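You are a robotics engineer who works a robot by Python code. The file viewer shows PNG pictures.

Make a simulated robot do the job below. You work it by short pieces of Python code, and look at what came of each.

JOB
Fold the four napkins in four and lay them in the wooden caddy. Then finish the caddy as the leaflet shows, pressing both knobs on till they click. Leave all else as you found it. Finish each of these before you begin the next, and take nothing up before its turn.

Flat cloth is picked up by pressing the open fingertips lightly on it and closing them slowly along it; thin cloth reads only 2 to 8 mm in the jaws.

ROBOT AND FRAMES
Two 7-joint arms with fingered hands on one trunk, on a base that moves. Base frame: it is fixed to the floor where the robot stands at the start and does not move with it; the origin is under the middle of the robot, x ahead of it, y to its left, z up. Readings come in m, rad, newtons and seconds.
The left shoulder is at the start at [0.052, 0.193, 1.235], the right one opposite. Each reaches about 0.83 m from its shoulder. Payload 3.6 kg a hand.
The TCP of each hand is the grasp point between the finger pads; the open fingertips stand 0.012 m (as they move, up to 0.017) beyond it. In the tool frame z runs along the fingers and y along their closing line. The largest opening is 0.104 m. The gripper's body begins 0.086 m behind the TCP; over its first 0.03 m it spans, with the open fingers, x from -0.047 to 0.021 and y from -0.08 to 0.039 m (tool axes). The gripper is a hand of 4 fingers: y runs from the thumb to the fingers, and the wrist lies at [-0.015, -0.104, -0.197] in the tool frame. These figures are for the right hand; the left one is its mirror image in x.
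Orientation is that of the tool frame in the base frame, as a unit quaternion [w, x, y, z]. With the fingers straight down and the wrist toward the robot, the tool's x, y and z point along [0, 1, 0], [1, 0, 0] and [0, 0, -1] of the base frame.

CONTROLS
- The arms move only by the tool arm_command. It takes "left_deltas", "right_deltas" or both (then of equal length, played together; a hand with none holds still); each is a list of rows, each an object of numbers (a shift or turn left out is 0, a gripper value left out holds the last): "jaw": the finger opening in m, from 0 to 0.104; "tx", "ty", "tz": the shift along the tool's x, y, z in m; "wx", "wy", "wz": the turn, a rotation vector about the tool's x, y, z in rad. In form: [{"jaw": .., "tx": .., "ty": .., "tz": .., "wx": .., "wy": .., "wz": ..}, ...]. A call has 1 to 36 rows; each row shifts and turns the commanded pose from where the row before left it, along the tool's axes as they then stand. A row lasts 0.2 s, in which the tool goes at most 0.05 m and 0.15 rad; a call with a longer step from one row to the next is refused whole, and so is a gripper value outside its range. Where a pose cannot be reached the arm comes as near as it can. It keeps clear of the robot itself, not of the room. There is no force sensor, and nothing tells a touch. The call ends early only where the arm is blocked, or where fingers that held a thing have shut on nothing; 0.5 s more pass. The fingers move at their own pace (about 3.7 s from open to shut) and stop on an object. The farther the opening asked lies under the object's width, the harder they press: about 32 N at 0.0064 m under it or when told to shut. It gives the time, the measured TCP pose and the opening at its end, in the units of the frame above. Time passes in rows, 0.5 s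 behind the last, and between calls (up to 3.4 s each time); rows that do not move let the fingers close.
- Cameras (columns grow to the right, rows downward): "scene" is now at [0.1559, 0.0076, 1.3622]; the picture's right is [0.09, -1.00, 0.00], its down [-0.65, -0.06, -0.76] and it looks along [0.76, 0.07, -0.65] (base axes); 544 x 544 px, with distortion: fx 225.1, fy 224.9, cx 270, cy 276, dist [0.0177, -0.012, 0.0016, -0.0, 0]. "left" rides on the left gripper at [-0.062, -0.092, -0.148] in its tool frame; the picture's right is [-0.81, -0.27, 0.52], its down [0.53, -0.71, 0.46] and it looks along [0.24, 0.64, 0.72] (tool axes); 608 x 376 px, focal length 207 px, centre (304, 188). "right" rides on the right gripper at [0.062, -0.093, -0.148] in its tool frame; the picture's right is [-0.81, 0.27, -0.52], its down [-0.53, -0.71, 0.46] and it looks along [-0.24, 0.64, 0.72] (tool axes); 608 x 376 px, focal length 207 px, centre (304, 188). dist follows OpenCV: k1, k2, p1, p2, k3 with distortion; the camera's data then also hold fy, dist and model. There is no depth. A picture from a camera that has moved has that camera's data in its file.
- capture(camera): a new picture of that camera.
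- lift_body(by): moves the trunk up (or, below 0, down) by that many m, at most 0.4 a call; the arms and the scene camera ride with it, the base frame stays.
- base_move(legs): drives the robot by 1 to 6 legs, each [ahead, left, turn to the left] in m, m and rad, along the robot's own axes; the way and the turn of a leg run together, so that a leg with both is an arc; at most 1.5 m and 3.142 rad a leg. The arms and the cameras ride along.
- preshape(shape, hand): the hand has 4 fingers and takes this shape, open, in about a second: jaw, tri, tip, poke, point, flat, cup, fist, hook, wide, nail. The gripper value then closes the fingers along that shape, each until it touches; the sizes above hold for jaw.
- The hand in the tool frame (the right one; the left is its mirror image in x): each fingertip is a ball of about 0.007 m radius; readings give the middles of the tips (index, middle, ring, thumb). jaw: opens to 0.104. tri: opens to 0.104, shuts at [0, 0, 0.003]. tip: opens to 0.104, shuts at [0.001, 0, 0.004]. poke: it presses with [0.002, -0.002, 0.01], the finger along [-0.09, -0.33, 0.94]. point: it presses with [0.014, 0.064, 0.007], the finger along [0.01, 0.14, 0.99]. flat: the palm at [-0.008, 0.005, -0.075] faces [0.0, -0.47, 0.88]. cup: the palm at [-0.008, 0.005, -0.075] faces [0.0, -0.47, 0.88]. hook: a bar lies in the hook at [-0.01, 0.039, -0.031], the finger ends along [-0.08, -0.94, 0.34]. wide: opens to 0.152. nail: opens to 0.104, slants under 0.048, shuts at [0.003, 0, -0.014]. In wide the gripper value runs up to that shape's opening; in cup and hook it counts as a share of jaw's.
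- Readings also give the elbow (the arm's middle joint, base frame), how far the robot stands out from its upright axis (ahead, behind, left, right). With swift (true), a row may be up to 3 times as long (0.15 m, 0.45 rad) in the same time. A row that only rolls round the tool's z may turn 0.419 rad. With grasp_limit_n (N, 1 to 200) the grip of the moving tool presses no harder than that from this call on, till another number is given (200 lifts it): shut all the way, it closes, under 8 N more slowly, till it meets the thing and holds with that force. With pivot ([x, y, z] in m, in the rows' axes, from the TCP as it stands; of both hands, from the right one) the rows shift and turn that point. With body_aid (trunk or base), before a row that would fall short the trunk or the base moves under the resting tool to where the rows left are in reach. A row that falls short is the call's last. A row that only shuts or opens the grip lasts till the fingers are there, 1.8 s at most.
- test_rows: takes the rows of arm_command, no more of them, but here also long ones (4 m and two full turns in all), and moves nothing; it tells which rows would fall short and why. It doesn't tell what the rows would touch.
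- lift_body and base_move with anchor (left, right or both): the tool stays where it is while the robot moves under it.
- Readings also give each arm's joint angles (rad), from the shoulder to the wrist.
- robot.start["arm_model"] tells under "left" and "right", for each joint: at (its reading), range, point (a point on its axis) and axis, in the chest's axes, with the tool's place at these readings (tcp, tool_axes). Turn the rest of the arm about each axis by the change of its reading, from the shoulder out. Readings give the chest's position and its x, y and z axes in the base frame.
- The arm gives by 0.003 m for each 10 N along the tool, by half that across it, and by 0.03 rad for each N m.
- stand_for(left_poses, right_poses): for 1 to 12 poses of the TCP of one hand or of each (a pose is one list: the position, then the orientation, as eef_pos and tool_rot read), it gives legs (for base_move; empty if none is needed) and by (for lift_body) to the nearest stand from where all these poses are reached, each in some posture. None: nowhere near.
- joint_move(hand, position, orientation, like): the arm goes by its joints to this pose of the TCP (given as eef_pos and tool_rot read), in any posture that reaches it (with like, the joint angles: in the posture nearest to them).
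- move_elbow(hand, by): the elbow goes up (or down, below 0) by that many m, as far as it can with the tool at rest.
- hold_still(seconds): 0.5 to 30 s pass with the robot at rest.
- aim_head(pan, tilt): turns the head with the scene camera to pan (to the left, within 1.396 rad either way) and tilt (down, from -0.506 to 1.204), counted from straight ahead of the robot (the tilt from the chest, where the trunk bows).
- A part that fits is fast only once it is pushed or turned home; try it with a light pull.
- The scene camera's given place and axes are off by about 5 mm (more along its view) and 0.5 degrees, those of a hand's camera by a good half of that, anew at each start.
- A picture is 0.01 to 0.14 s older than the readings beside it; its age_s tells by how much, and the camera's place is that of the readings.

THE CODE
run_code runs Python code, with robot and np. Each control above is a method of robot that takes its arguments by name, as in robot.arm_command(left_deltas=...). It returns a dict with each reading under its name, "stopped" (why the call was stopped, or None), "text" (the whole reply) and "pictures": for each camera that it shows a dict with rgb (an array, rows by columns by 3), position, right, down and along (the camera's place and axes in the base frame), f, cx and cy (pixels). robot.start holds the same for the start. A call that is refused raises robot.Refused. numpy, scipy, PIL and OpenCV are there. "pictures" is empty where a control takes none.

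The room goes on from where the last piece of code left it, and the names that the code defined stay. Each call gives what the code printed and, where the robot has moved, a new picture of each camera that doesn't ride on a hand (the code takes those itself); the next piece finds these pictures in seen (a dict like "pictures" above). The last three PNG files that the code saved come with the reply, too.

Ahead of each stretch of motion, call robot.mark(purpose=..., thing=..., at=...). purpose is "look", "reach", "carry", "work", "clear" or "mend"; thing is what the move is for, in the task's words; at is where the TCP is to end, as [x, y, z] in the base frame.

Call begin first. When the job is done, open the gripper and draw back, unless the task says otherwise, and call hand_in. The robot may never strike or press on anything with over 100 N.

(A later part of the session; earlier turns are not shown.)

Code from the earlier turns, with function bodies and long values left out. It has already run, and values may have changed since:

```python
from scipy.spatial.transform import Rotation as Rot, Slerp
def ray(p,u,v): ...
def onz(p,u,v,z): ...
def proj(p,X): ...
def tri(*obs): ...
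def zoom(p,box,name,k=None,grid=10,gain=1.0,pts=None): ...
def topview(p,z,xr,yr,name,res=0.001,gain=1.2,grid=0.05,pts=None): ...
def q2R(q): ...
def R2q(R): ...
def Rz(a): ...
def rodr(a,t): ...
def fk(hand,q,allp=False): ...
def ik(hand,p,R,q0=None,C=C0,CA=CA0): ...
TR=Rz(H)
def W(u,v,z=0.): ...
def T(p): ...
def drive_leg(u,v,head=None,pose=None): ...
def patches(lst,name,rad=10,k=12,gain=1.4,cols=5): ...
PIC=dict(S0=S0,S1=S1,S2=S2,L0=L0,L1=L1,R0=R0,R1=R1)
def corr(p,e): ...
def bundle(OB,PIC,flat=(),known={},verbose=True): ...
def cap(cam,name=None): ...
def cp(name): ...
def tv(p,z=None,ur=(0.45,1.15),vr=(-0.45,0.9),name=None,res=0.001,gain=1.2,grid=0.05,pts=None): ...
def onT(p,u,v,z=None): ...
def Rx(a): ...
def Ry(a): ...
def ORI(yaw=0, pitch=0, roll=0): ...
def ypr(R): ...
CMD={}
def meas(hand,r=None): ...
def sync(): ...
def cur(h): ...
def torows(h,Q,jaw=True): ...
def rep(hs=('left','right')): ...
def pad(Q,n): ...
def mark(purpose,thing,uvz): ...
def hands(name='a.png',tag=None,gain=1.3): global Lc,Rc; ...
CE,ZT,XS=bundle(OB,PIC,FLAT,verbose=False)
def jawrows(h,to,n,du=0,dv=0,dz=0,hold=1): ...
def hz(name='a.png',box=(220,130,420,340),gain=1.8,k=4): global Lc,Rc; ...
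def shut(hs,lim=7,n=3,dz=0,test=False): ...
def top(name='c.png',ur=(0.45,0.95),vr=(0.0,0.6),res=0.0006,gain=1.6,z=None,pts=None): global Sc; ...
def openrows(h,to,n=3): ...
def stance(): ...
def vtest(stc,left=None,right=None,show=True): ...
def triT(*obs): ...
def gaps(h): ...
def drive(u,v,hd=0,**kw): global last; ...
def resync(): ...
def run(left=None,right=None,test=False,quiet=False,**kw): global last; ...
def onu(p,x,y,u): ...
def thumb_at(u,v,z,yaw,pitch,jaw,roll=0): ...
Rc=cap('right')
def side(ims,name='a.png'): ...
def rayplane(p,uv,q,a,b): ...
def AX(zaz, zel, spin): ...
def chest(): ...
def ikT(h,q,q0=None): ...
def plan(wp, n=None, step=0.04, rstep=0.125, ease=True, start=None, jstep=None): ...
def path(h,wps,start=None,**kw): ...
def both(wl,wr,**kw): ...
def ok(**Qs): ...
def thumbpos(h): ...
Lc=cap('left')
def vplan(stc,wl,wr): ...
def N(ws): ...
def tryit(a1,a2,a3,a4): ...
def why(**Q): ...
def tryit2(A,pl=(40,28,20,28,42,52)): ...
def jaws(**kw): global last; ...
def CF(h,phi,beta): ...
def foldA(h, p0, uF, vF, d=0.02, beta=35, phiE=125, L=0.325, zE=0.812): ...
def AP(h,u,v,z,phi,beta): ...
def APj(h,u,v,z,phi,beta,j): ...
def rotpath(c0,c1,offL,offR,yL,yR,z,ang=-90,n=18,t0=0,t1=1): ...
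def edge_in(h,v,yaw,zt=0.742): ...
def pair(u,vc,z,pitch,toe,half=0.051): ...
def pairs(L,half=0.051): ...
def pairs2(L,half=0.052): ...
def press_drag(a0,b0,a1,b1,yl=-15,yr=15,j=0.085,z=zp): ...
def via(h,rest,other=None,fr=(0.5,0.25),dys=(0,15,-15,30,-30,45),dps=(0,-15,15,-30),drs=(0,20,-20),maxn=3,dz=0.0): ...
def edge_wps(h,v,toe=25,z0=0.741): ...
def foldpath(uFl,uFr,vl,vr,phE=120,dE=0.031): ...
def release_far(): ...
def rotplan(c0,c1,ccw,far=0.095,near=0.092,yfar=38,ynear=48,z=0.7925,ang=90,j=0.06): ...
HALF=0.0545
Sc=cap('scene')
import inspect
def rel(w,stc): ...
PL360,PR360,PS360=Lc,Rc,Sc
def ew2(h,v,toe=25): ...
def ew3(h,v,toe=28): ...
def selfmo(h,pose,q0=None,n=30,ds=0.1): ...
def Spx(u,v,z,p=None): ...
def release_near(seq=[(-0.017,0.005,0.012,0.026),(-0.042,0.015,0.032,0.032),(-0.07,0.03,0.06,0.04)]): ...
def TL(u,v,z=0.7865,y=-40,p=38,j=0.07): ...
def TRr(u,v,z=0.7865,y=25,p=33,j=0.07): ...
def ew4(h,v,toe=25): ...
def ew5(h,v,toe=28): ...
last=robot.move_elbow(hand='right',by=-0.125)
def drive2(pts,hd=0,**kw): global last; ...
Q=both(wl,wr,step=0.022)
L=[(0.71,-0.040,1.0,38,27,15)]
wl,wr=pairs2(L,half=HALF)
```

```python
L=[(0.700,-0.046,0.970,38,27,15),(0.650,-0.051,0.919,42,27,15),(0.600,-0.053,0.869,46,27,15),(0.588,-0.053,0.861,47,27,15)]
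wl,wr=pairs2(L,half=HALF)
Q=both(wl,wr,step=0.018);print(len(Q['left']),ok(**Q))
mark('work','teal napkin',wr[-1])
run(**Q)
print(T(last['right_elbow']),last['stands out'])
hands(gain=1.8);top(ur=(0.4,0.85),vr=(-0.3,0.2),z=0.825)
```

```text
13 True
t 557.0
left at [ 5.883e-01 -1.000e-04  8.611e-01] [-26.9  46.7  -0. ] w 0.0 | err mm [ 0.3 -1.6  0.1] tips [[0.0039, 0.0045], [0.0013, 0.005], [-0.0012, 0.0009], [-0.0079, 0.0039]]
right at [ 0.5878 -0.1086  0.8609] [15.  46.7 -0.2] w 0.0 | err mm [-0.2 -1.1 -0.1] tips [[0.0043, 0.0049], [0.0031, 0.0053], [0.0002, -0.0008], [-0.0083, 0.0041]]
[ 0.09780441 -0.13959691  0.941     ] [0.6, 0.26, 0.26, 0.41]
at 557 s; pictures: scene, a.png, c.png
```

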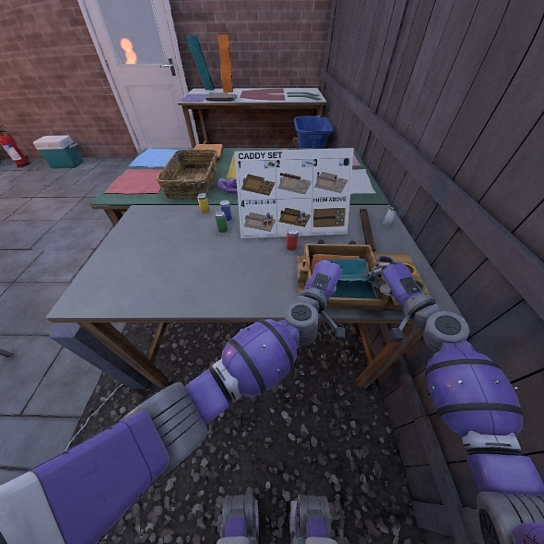

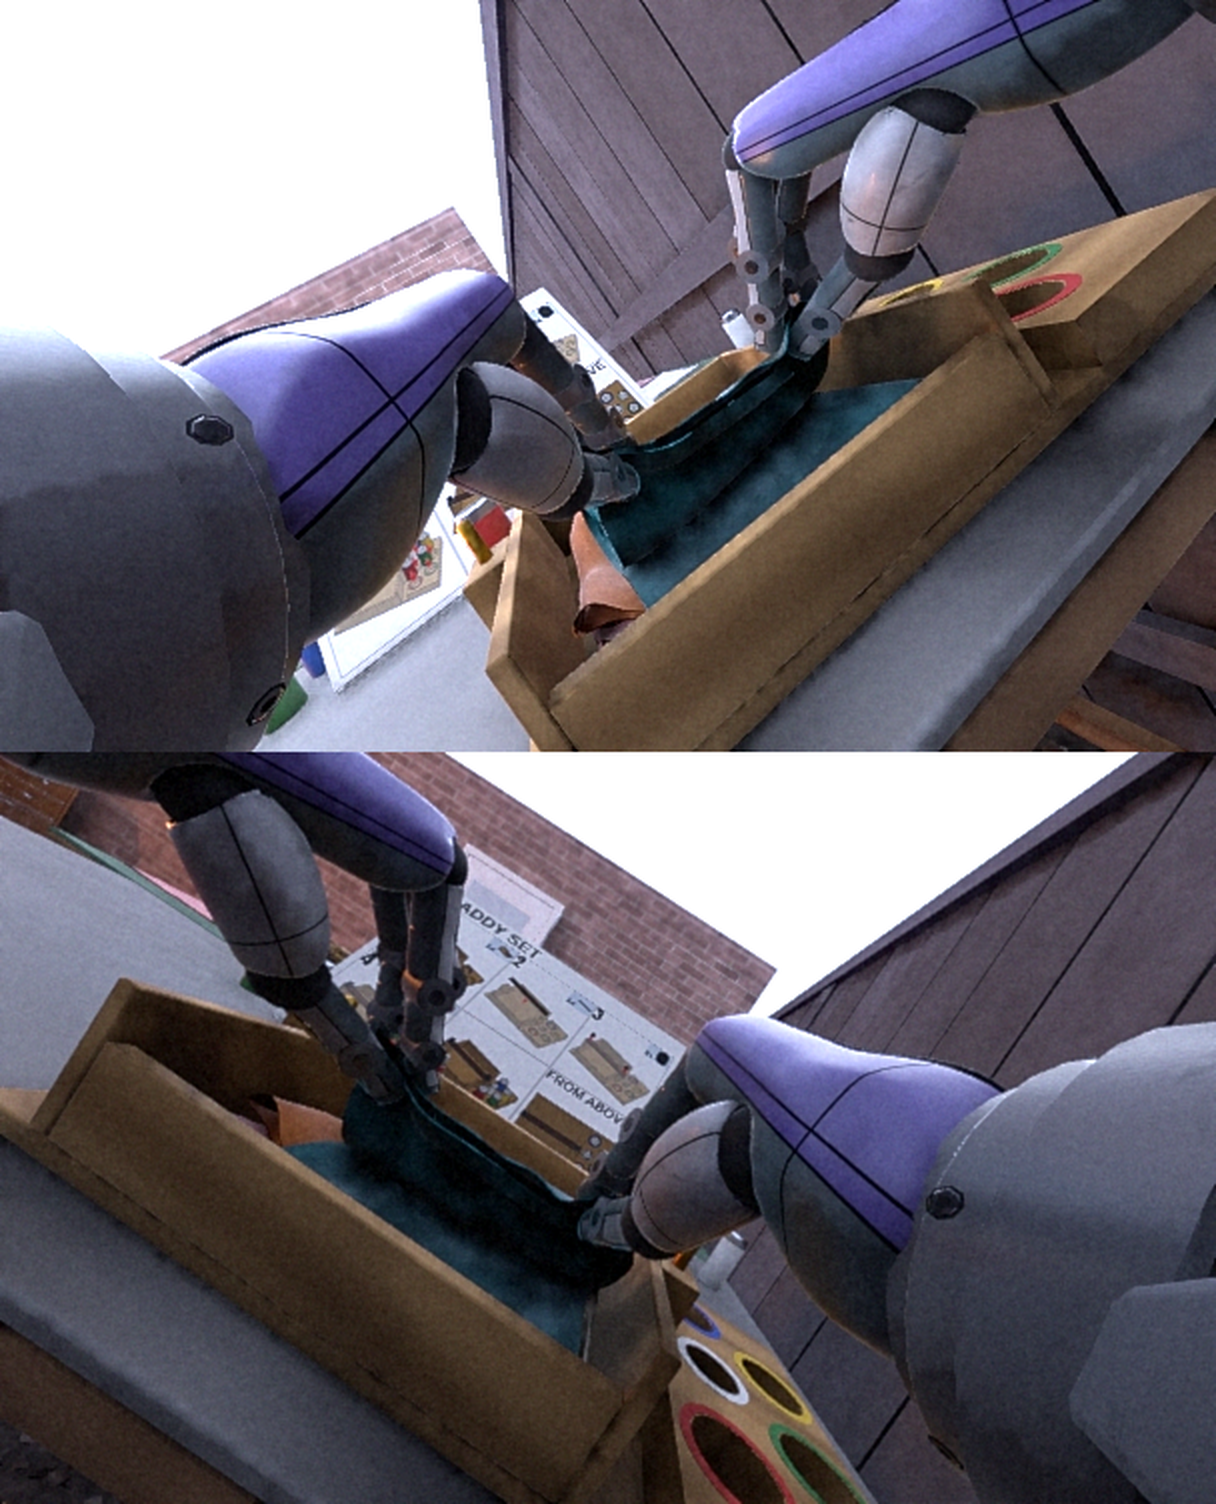

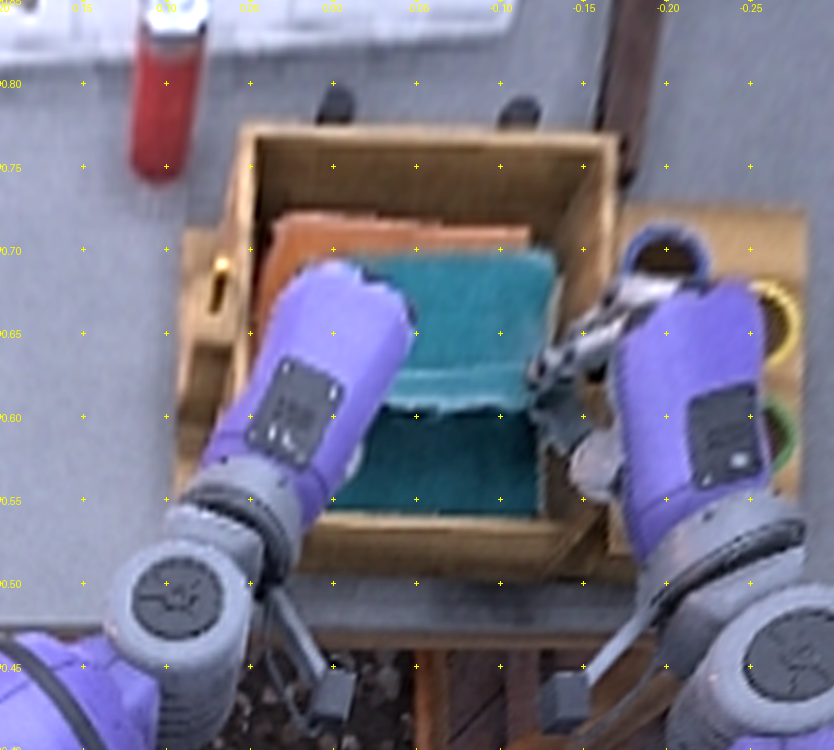

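```python
L=[(0.578,-0.053,0.853,47,27,15)]
wl,wr=pairs2(L,half=HALF)
run(**both(wl,wr,step=0.008),quiet=True)
R_=release_near()
mark('clear','teal napkin',R_['right'][-1])
run(**R_)
print(T(last['right_elbow']), last['stands out'])
hands(gain=1.5);top(ur=(0.45,0.85),vr=(-0.3,0.2),z=0.825)
```

```text
t 559.9
left at [0.508  0.0301 0.9121] [-27.3  47.1   0.3] w 0.0389 | err mm [-0.  -1.4 -0.9] tips [[0.0272, 0.0042], [0.0272, 0.0041], [0.0282, -0.0002], [-0.0271, 0.0027]]
right at [ 0.5073 -0.1176  0.9129] [15.  46.7 -0.2] w 0.0389 | err mm [-0.7 -1.1 -0.1] tips [[0.0271, 0.0039], [0.0263, 0.0038], [0.0275, 0.0014], [-0.0281, 0.0027]]
[ 0.01549413 -0.16411256  0.953     ] [0.54, 0.26, 0.29, 0.43]
at 560 s; pictures: scene, a.png, c.png
```

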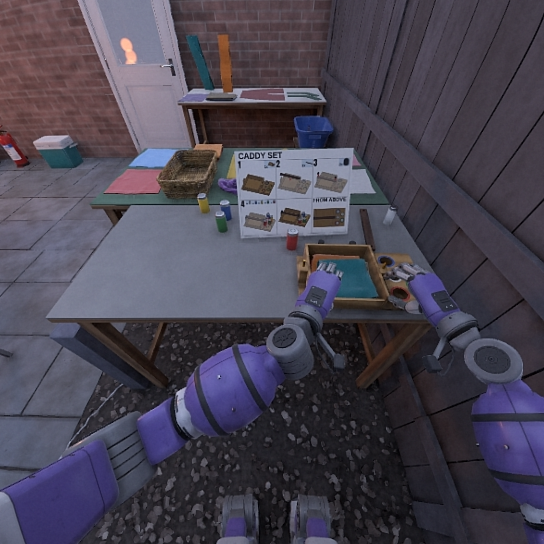

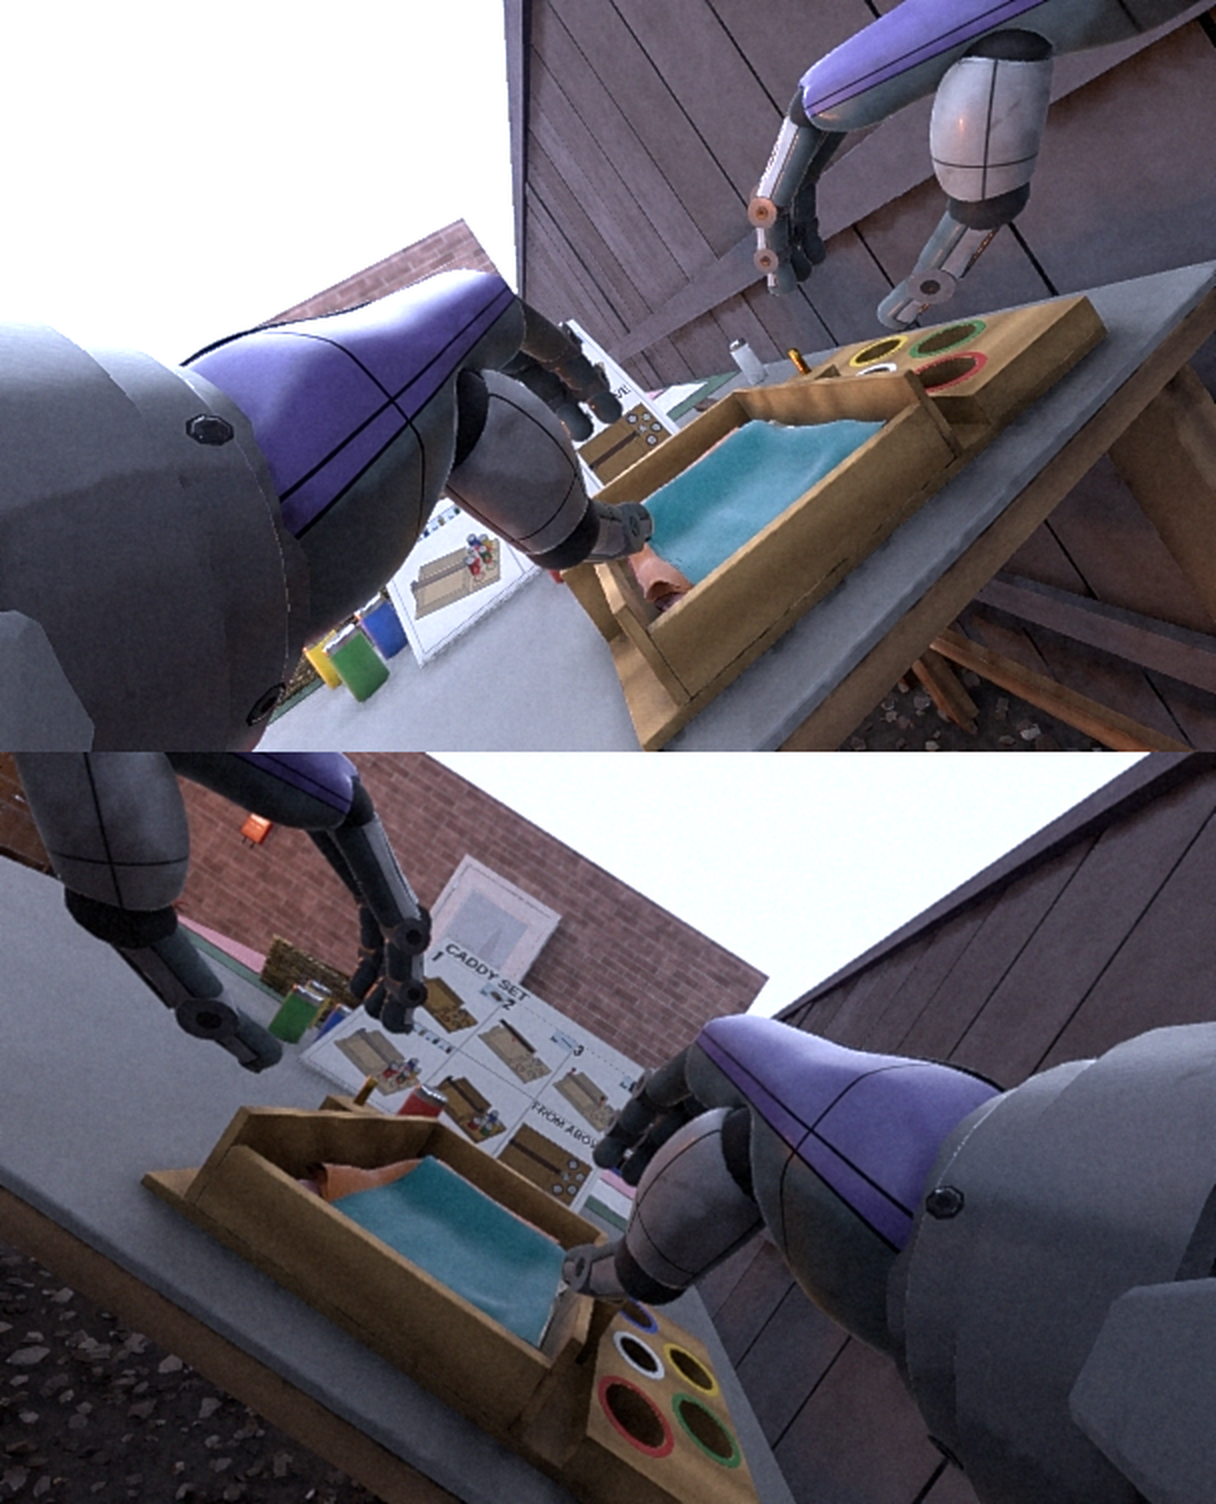

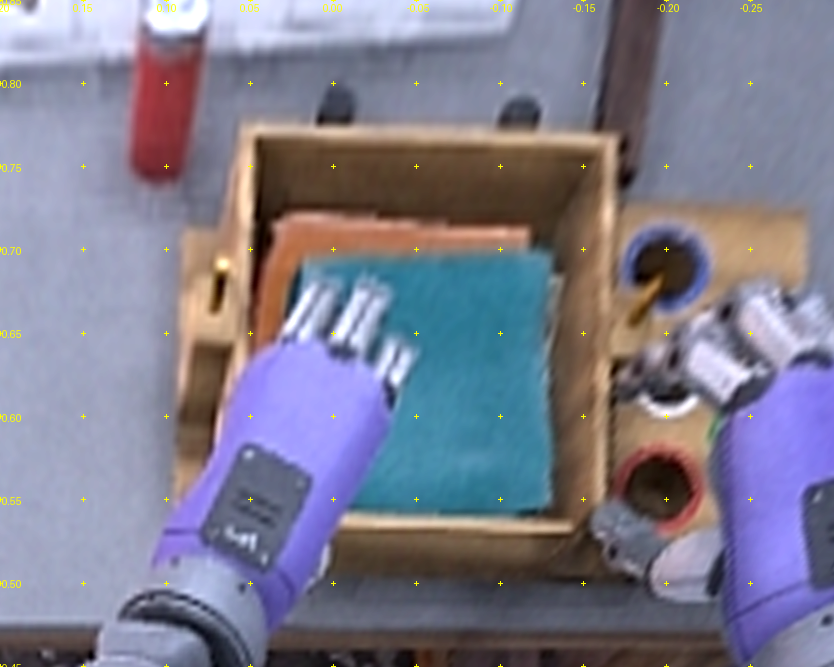

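```python
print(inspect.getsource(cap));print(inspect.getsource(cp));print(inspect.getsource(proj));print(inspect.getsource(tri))
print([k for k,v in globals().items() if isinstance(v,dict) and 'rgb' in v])
PL560,PR560,PS560=Lc,Rc,Sc
zoom(Sc,(280,195,420,275),'a.png',gain=1.4)
zoom(Sc,(230,140,365,245),'b.png',gain=1.0)
```

```text
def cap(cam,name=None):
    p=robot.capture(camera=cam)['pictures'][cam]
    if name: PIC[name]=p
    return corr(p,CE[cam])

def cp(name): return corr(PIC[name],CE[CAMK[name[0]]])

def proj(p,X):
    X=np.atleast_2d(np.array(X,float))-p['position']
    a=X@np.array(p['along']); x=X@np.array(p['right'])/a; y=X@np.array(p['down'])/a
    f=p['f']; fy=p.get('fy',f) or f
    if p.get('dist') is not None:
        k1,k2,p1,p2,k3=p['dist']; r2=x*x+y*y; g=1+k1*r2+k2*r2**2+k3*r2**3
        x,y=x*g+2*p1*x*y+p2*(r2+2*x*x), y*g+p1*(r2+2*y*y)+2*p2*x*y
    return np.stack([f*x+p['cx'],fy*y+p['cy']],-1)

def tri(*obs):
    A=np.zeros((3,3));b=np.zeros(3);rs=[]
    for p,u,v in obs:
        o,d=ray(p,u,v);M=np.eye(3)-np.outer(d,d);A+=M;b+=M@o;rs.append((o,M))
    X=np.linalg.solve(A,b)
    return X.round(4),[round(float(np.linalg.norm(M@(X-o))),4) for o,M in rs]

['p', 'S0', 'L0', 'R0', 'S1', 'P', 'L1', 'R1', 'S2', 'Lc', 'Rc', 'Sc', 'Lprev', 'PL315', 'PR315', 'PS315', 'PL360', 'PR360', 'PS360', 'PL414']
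at 560 s; pictures: a.png, b.png
```

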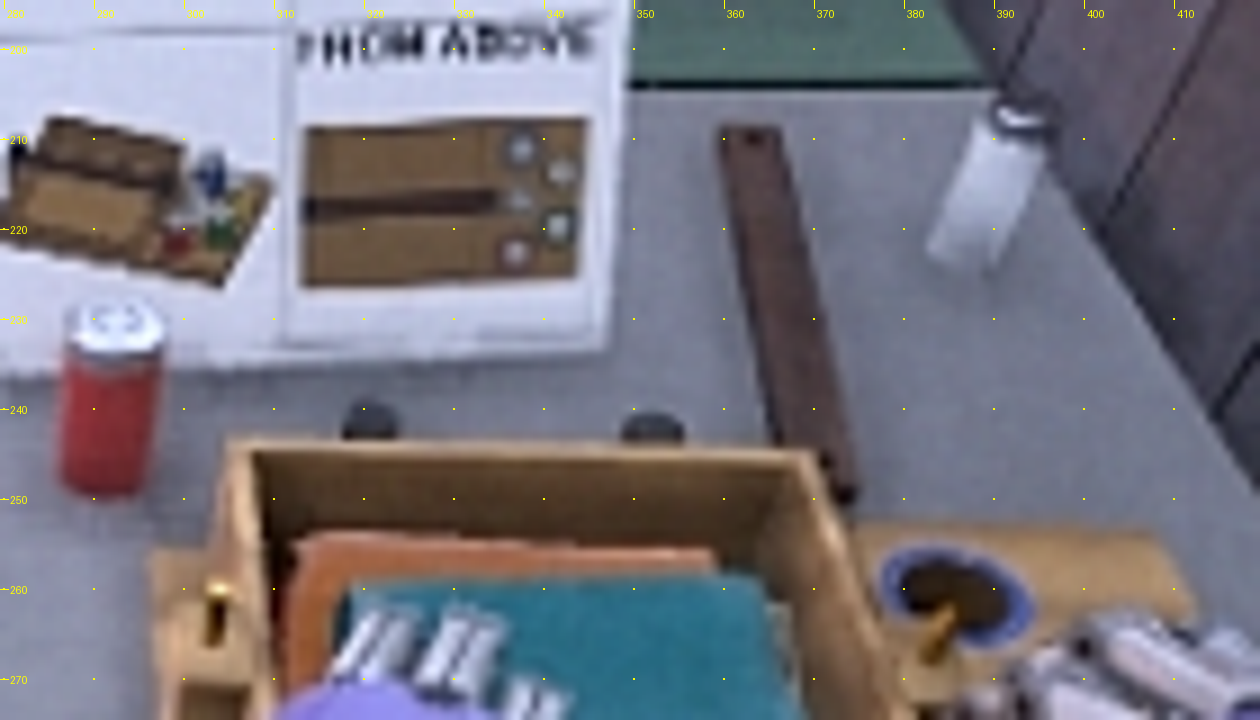

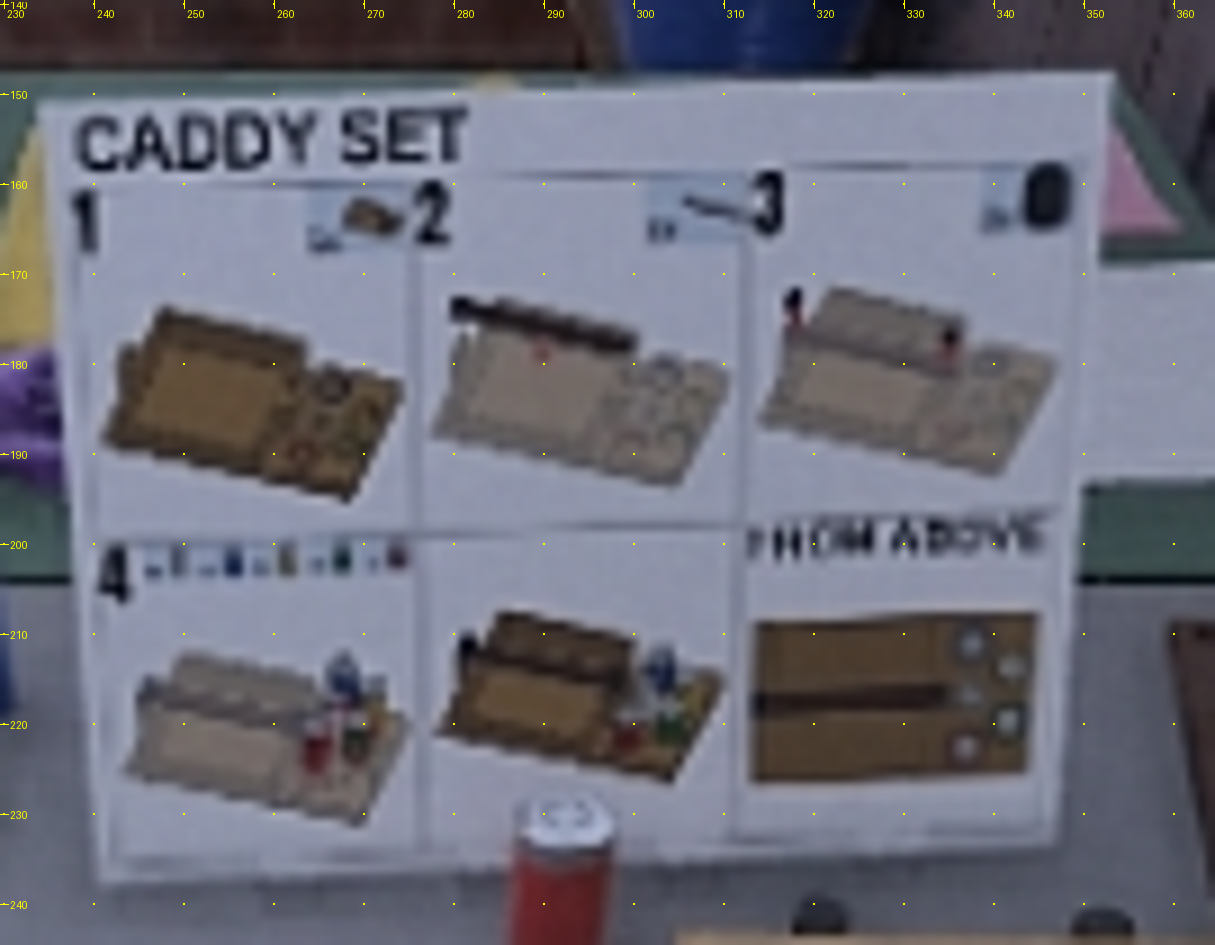

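```python
print(CE, list(PIC.keys()))
for nm,px in [('far L',(359.5,208.5)),('far R',(366.3,208.7)),('far hole',(363.2,209.8)),('near R',(375,248.5)),('near hole',(371.3,245.6))]:
    print(nm,onT(Sc,*px,ZT+0.009))
print('white',onT(Sc,386,223,ZT))
zoom(Lc,(350,150,470,220),'a.png',gain=1.8)
zoom(Rc,(140,140,240,210),'b.png',gain=2.0)
zoom(Sc,(380,60,544,300),'c.png',gain=1.8)
```

```text
{'scene': array([-0.01223626,  0.00037151,  0.00310046,  0.00305203, -0.006113  ,
       -0.00214023]), 'left': array([ 0.00065809, -0.00184117,  0.00235948, -0.00603943,  0.00245662,
        0.00306937]), 'right': array([ 9.07454965e-04,  6.60436321e-04, -2.51782185e-03, -6.16456875e-05,
       -1.65796315e-03,  3.98543249e-03])} ['S0', 'S1', 'S2', 'L0', 'L1', 'R0', 'R1', 'L2', 'R2', 'S3']
far L [ 1.0514 -0.2167  0.7917]
far R [ 1.0497 -0.2462  0.7917]
far hole [ 1.041  -0.2302  0.7917]
near R [ 0.786  -0.2053  0.7917]
near hole [ 0.8021 -0.1966  0.7917]
white [ 0.9558 -0.305   0.7827]
at 560 s; pictures: a.png, b.png, c.png
```

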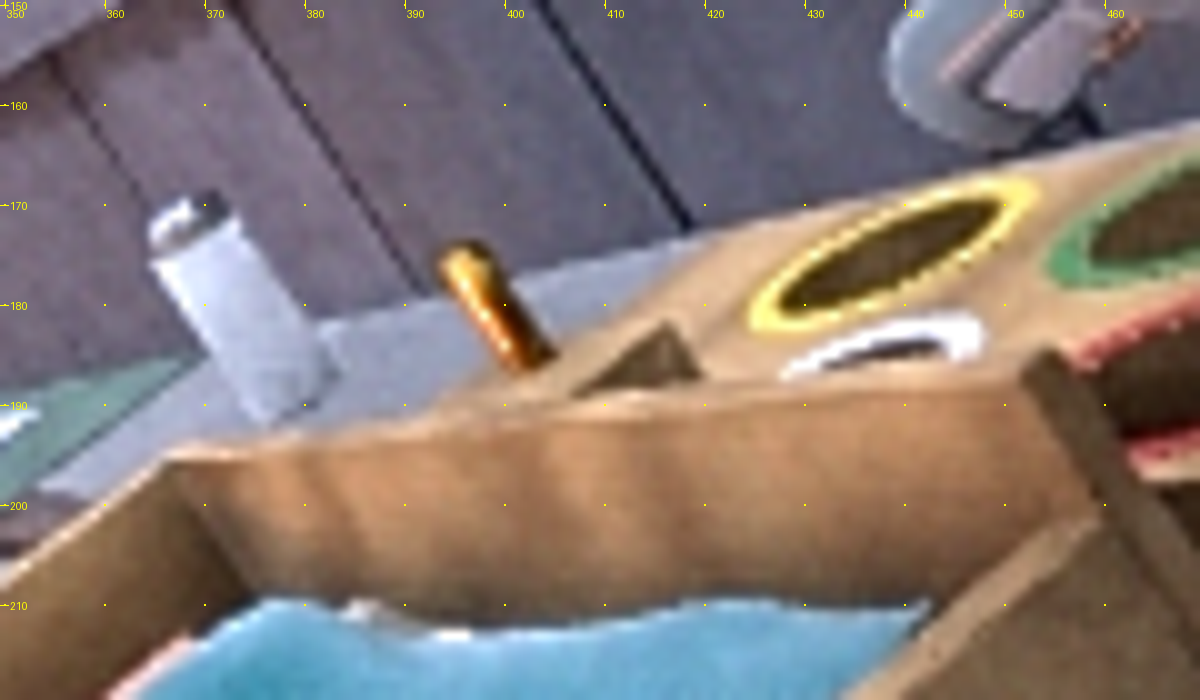

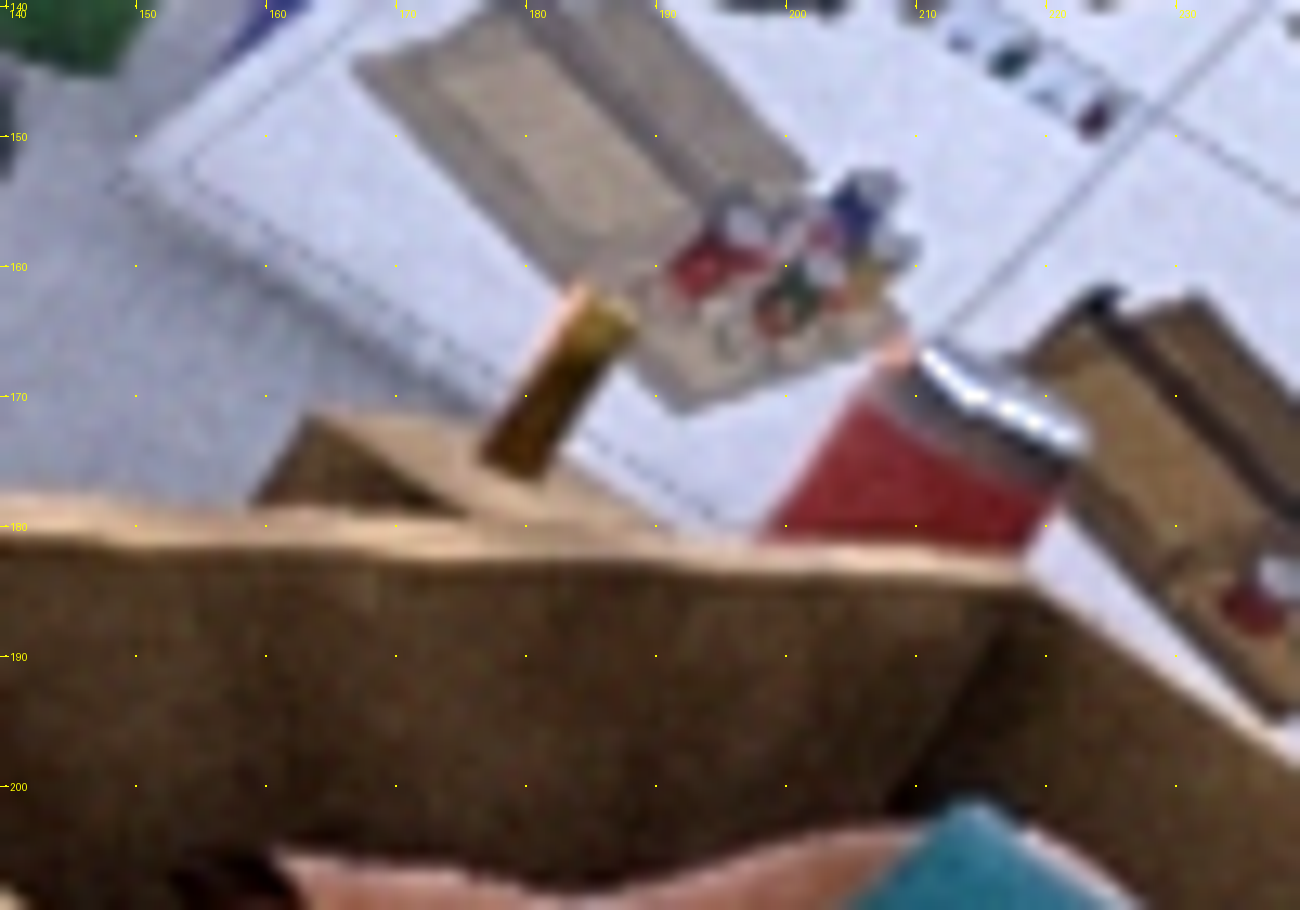

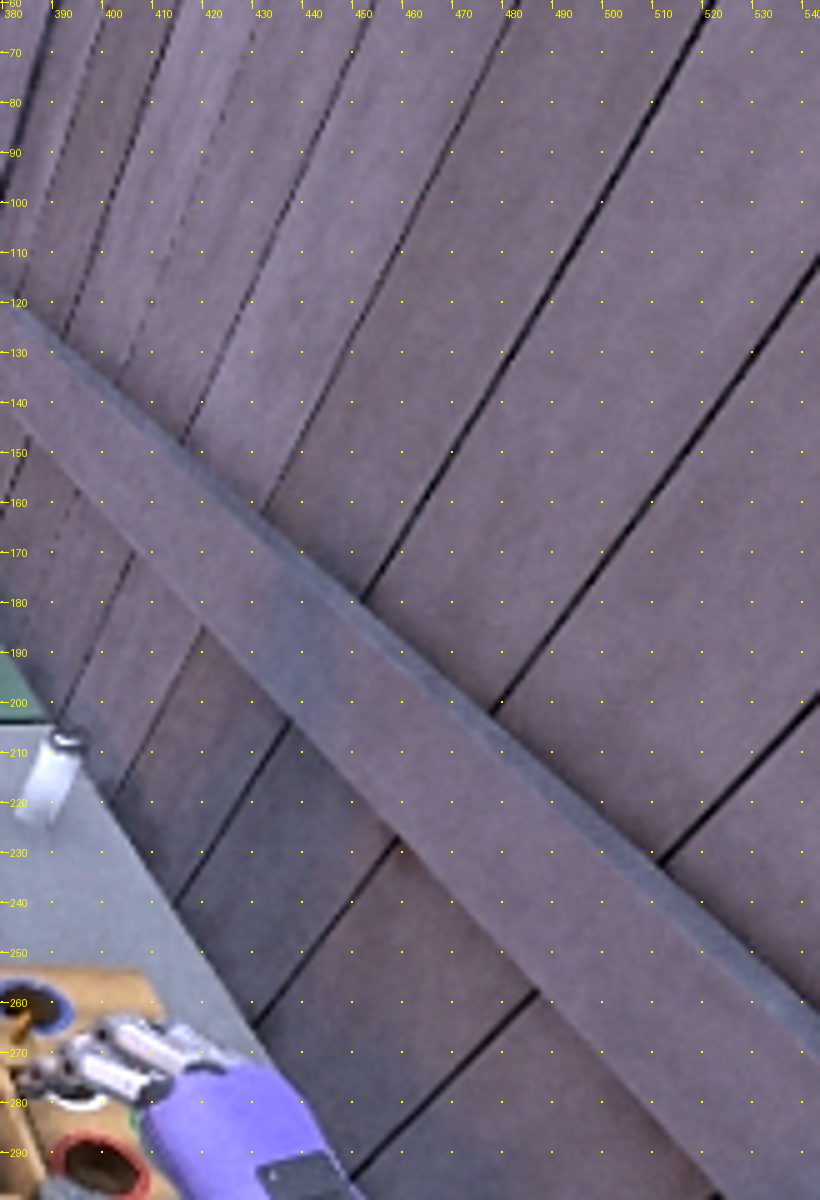

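```python
def onv(p,x,y,v):
    o,d=ray(p,x,y);o=T(o);d=T(o*0+d)-T(np.zeros(3));t=(v-o[1])/d[1];return (o+t*d).round(4)
for px in [(452,179.5),(478,202.5),(512,232.5)]: print('top back',onv(Sc,*px,-0.43))
for px in [(476,206),(510,237)]: print('top front',onv(Sc,*px,-0.41))
for px in [(459,227),(487,258)]: print('bot front',onv(Sc,*px,-0.41))
pts=[W(*onv(Sc,*px,-0.43)) for px in [(452,179.5),(478,202.5),(512,232.5)]]
zoom(PS360,(400,90,544,260),'a.png',gain=1.8,pts=pts)
zoom(Lc,(280,0,608,220),'b.png',gain=1.8,pts=pts)
print('R pin top',triT((Lc,396,175.3),(Sc,384.6,262.3)),'base',triT((Lc,402.7,185.7),(Sc,383,267.5)))
print('L pin top',triT((Rc,186,163),(Sc,303.9,260)),'base',triT((Rc,179,175),(Sc,303.3,265.7)))
print('leaflet TR',triT((Sc,353.5,147.5),(PS360,492,178.5)),'BR',triT((Sc,347,234),(PS360,468,276.5)))
```

```text
top back [ 0.9092 -0.43    0.9901]
top back [ 0.7649 -0.43    0.9904]
top back [ 0.6232 -0.43    0.9914]
top front [ 0.7431 -0.41    0.9922]
top front [ 0.6034 -0.41    0.9929]
bot front [ 0.7465 -0.41    0.9167]
bot front [ 0.608  -0.41    0.9169]
R pin top (array([ 0.6384, -0.1637,  0.868 ]), [0.0007, 0.0007]) base (array([ 0.6381, -0.1652,  0.8468]), [0.0008, 0.0008])
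L pin top (array([0.6449, 0.0767, 0.8691]), [0.0016, 0.0016]) base (array([0.6434, 0.0757, 0.8469]), [0.0007, 0.0007])
leaflet TR (array([ 1.0248, -0.1129,  1.0483]), [0.0009, 0.0009]) BR (array([ 0.8765, -0.1249,  0.7908]), [0.0031, 0.0031])
at 560 s; pictures: a.png, b.png
```

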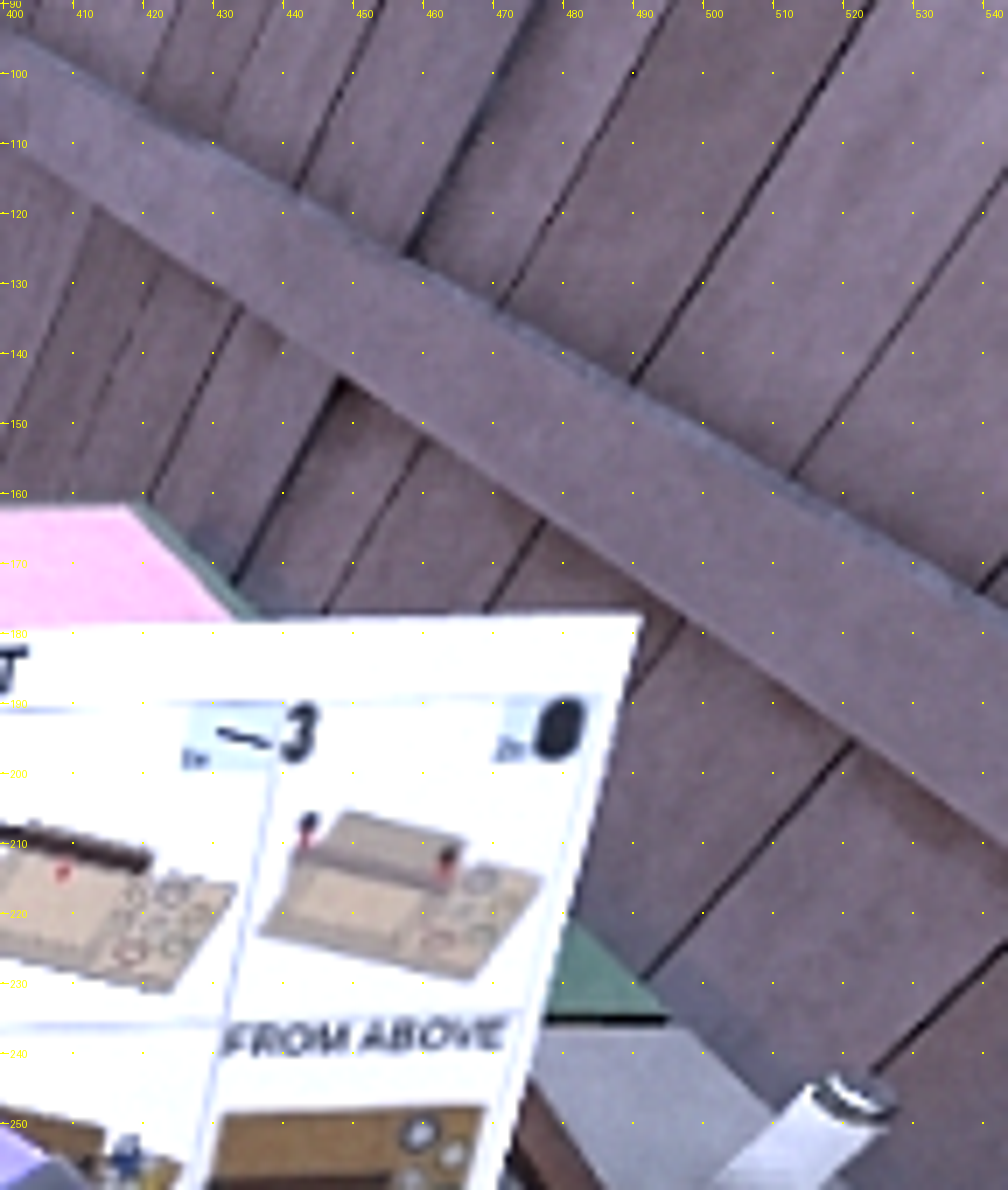

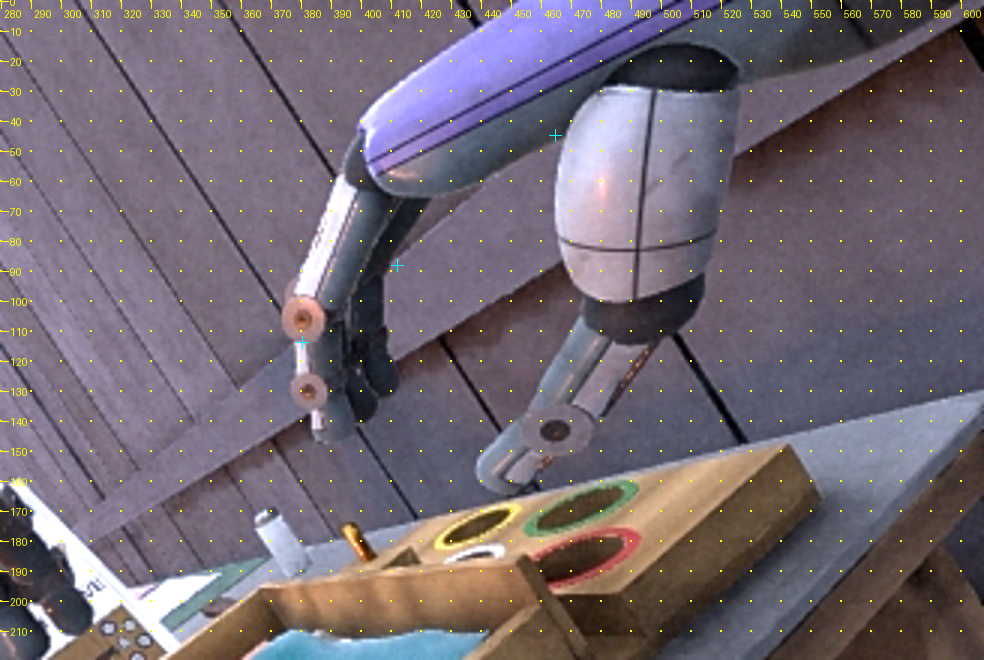

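```python
def quatw(R): q=Rot.from_matrix(R).as_quat(); return [float(q[3]),*map(float,q[:3])]
def pose7(q): return [*map(float,W(*q[:3])),*quatw(ORI(*q[3:6]))]
for ro in(10,-10):
    R=TR.T@ORI(82,0,ro);print(ro,R[:,2].round(2),R[:,1].round(2))
for u,ro in((0.92,0),(0.89,0),(0.89,-10),(0.86,-10)):
    v=-0.2134+(0.9215-u)*0.14
    r=robot.stand_for(right_poses=[pose7([u,v,0.793,82,0,ro]),pose7([u,v,0.90,82,0,ro])]);print(u,ro,r['text'][:300])
print(last['chest position'],last['chest axes'],stance())
```

```text
10 [-0.17  0.02 -0.98] [0.14 0.99 0.  ]
-10 [ 0.17 -0.02 -0.98] [0.14 0.99 0.  ]
0.92 0 legs: [[0.375, -0.15, 0.0]]
by: -0.2
0.89 0 legs: [[0.375, -0.15, 0.0]]
by: -0.1
0.89 -10 legs: [[0.375, -0.075, 0.0]]
by: -0.1
0.86 -10 legs: [[0.3, -0.15, 0.0]]
by: -0.1
[0.0126, 0.1662, 1.2404] [[0.9109, 0.1802, -0.3712], [-0.194, 0.981, 0.0001], [0.3642, 0.0719, 0.9285]] [ 0.01278903  0.1628075  -0.05729578]
at 560 s; pictures: scene
```

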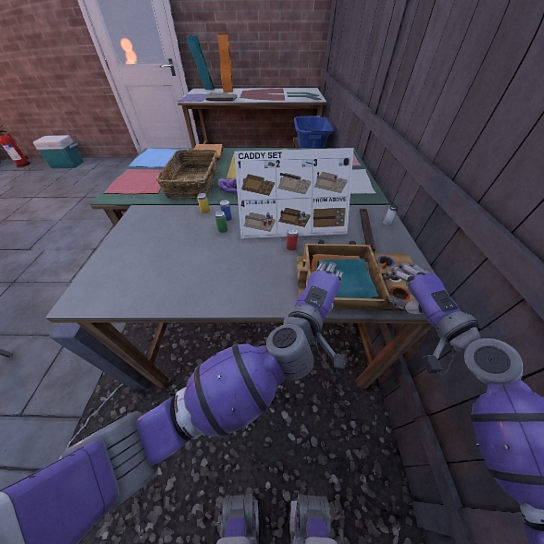

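```python
import inspect
Sc=cap('scene')
from PIL import Image
Image.fromarray(Sc['rgb']).resize((1088,1088),Image.LANCZOS).save('a.png')
```

```text
at 560 s; pictures: a.png
```

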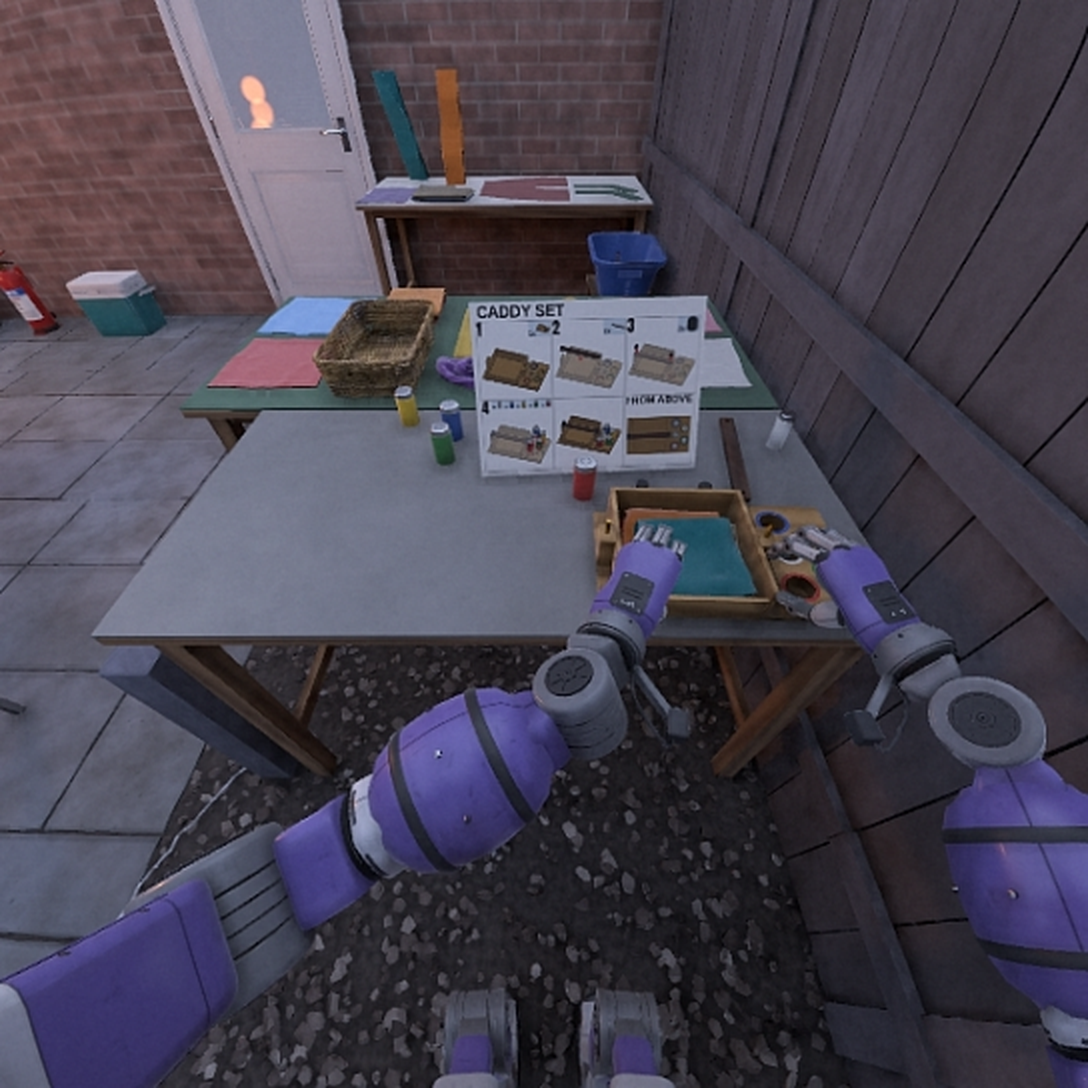

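```python
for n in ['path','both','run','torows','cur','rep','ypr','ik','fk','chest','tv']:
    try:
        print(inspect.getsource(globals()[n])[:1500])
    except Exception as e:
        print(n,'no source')
zoom(Sc,(225,140,365,245),'a.png',k=9,grid=0,gain=1.3)
zoom(Sc,(280,195,440,320),'b.png',k=8,grid=10,gain=1.6)
print({k:v for k,v in last.items() if k not in('text','pictures')})
```

```text
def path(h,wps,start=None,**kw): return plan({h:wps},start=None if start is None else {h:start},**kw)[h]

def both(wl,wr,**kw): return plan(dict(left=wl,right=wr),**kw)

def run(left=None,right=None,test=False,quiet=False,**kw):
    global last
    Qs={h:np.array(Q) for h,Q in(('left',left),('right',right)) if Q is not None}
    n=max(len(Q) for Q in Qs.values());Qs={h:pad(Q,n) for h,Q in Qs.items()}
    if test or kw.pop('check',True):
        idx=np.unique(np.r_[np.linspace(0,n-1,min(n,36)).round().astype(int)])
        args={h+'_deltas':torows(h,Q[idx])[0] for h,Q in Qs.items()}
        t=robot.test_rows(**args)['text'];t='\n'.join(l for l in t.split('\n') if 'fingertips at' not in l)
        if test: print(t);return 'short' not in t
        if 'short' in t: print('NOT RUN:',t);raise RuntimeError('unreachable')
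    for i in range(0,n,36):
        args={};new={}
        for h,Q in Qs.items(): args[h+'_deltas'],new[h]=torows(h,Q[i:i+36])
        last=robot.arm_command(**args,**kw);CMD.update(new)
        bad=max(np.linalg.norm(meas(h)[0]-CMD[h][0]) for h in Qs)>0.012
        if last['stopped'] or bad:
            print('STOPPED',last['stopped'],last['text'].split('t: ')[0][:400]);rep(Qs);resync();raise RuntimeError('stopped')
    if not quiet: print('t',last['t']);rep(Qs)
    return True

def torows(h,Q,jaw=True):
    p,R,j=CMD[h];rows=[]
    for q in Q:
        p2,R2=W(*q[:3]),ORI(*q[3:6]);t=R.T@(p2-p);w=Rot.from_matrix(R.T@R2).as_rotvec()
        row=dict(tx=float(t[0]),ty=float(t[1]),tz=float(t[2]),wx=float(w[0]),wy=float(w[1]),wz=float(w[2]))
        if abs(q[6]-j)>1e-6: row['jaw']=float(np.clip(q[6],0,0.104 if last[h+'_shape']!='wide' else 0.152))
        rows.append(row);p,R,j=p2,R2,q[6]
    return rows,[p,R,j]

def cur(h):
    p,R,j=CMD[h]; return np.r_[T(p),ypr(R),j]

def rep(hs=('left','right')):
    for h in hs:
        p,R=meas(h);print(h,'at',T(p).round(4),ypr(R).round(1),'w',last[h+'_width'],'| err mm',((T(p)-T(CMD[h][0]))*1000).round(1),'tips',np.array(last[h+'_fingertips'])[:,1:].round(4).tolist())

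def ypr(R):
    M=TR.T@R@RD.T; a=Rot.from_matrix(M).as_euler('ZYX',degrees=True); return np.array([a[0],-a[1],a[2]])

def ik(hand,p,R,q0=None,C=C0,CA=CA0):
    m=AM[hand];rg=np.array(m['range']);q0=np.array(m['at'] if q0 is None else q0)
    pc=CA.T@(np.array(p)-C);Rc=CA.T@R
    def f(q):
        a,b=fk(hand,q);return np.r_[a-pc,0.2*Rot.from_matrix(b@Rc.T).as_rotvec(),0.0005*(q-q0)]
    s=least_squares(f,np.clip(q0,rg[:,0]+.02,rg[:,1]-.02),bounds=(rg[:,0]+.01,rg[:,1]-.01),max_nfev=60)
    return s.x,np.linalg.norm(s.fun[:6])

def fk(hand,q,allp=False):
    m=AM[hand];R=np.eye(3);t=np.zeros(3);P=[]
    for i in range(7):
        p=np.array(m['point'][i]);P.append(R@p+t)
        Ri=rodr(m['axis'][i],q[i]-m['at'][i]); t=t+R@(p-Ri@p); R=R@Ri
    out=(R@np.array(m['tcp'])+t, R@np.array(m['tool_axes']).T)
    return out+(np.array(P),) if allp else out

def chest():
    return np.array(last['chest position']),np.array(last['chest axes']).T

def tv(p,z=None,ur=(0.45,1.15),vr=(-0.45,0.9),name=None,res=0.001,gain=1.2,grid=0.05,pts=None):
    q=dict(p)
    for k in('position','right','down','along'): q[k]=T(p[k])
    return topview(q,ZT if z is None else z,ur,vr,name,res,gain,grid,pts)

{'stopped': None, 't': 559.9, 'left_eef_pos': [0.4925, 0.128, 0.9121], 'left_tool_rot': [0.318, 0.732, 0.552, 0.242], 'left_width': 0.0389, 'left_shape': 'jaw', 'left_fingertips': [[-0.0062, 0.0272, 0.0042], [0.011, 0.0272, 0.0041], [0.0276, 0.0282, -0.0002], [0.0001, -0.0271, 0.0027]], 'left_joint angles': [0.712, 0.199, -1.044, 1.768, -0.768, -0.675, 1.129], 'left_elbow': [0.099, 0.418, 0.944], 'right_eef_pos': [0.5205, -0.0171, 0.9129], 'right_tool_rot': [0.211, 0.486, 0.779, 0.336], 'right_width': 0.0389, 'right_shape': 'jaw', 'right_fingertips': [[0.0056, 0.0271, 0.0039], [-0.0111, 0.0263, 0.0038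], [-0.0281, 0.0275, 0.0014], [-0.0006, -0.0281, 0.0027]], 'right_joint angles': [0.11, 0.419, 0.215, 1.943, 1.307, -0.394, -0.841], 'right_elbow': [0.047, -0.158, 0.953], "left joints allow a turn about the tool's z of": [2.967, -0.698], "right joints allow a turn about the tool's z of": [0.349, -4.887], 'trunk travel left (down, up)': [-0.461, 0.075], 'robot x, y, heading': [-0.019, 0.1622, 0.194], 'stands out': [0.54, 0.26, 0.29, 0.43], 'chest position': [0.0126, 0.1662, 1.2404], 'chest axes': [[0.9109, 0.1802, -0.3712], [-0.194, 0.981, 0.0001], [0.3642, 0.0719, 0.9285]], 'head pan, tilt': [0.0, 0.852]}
at 560 s; pictures: a.png, b.png
```

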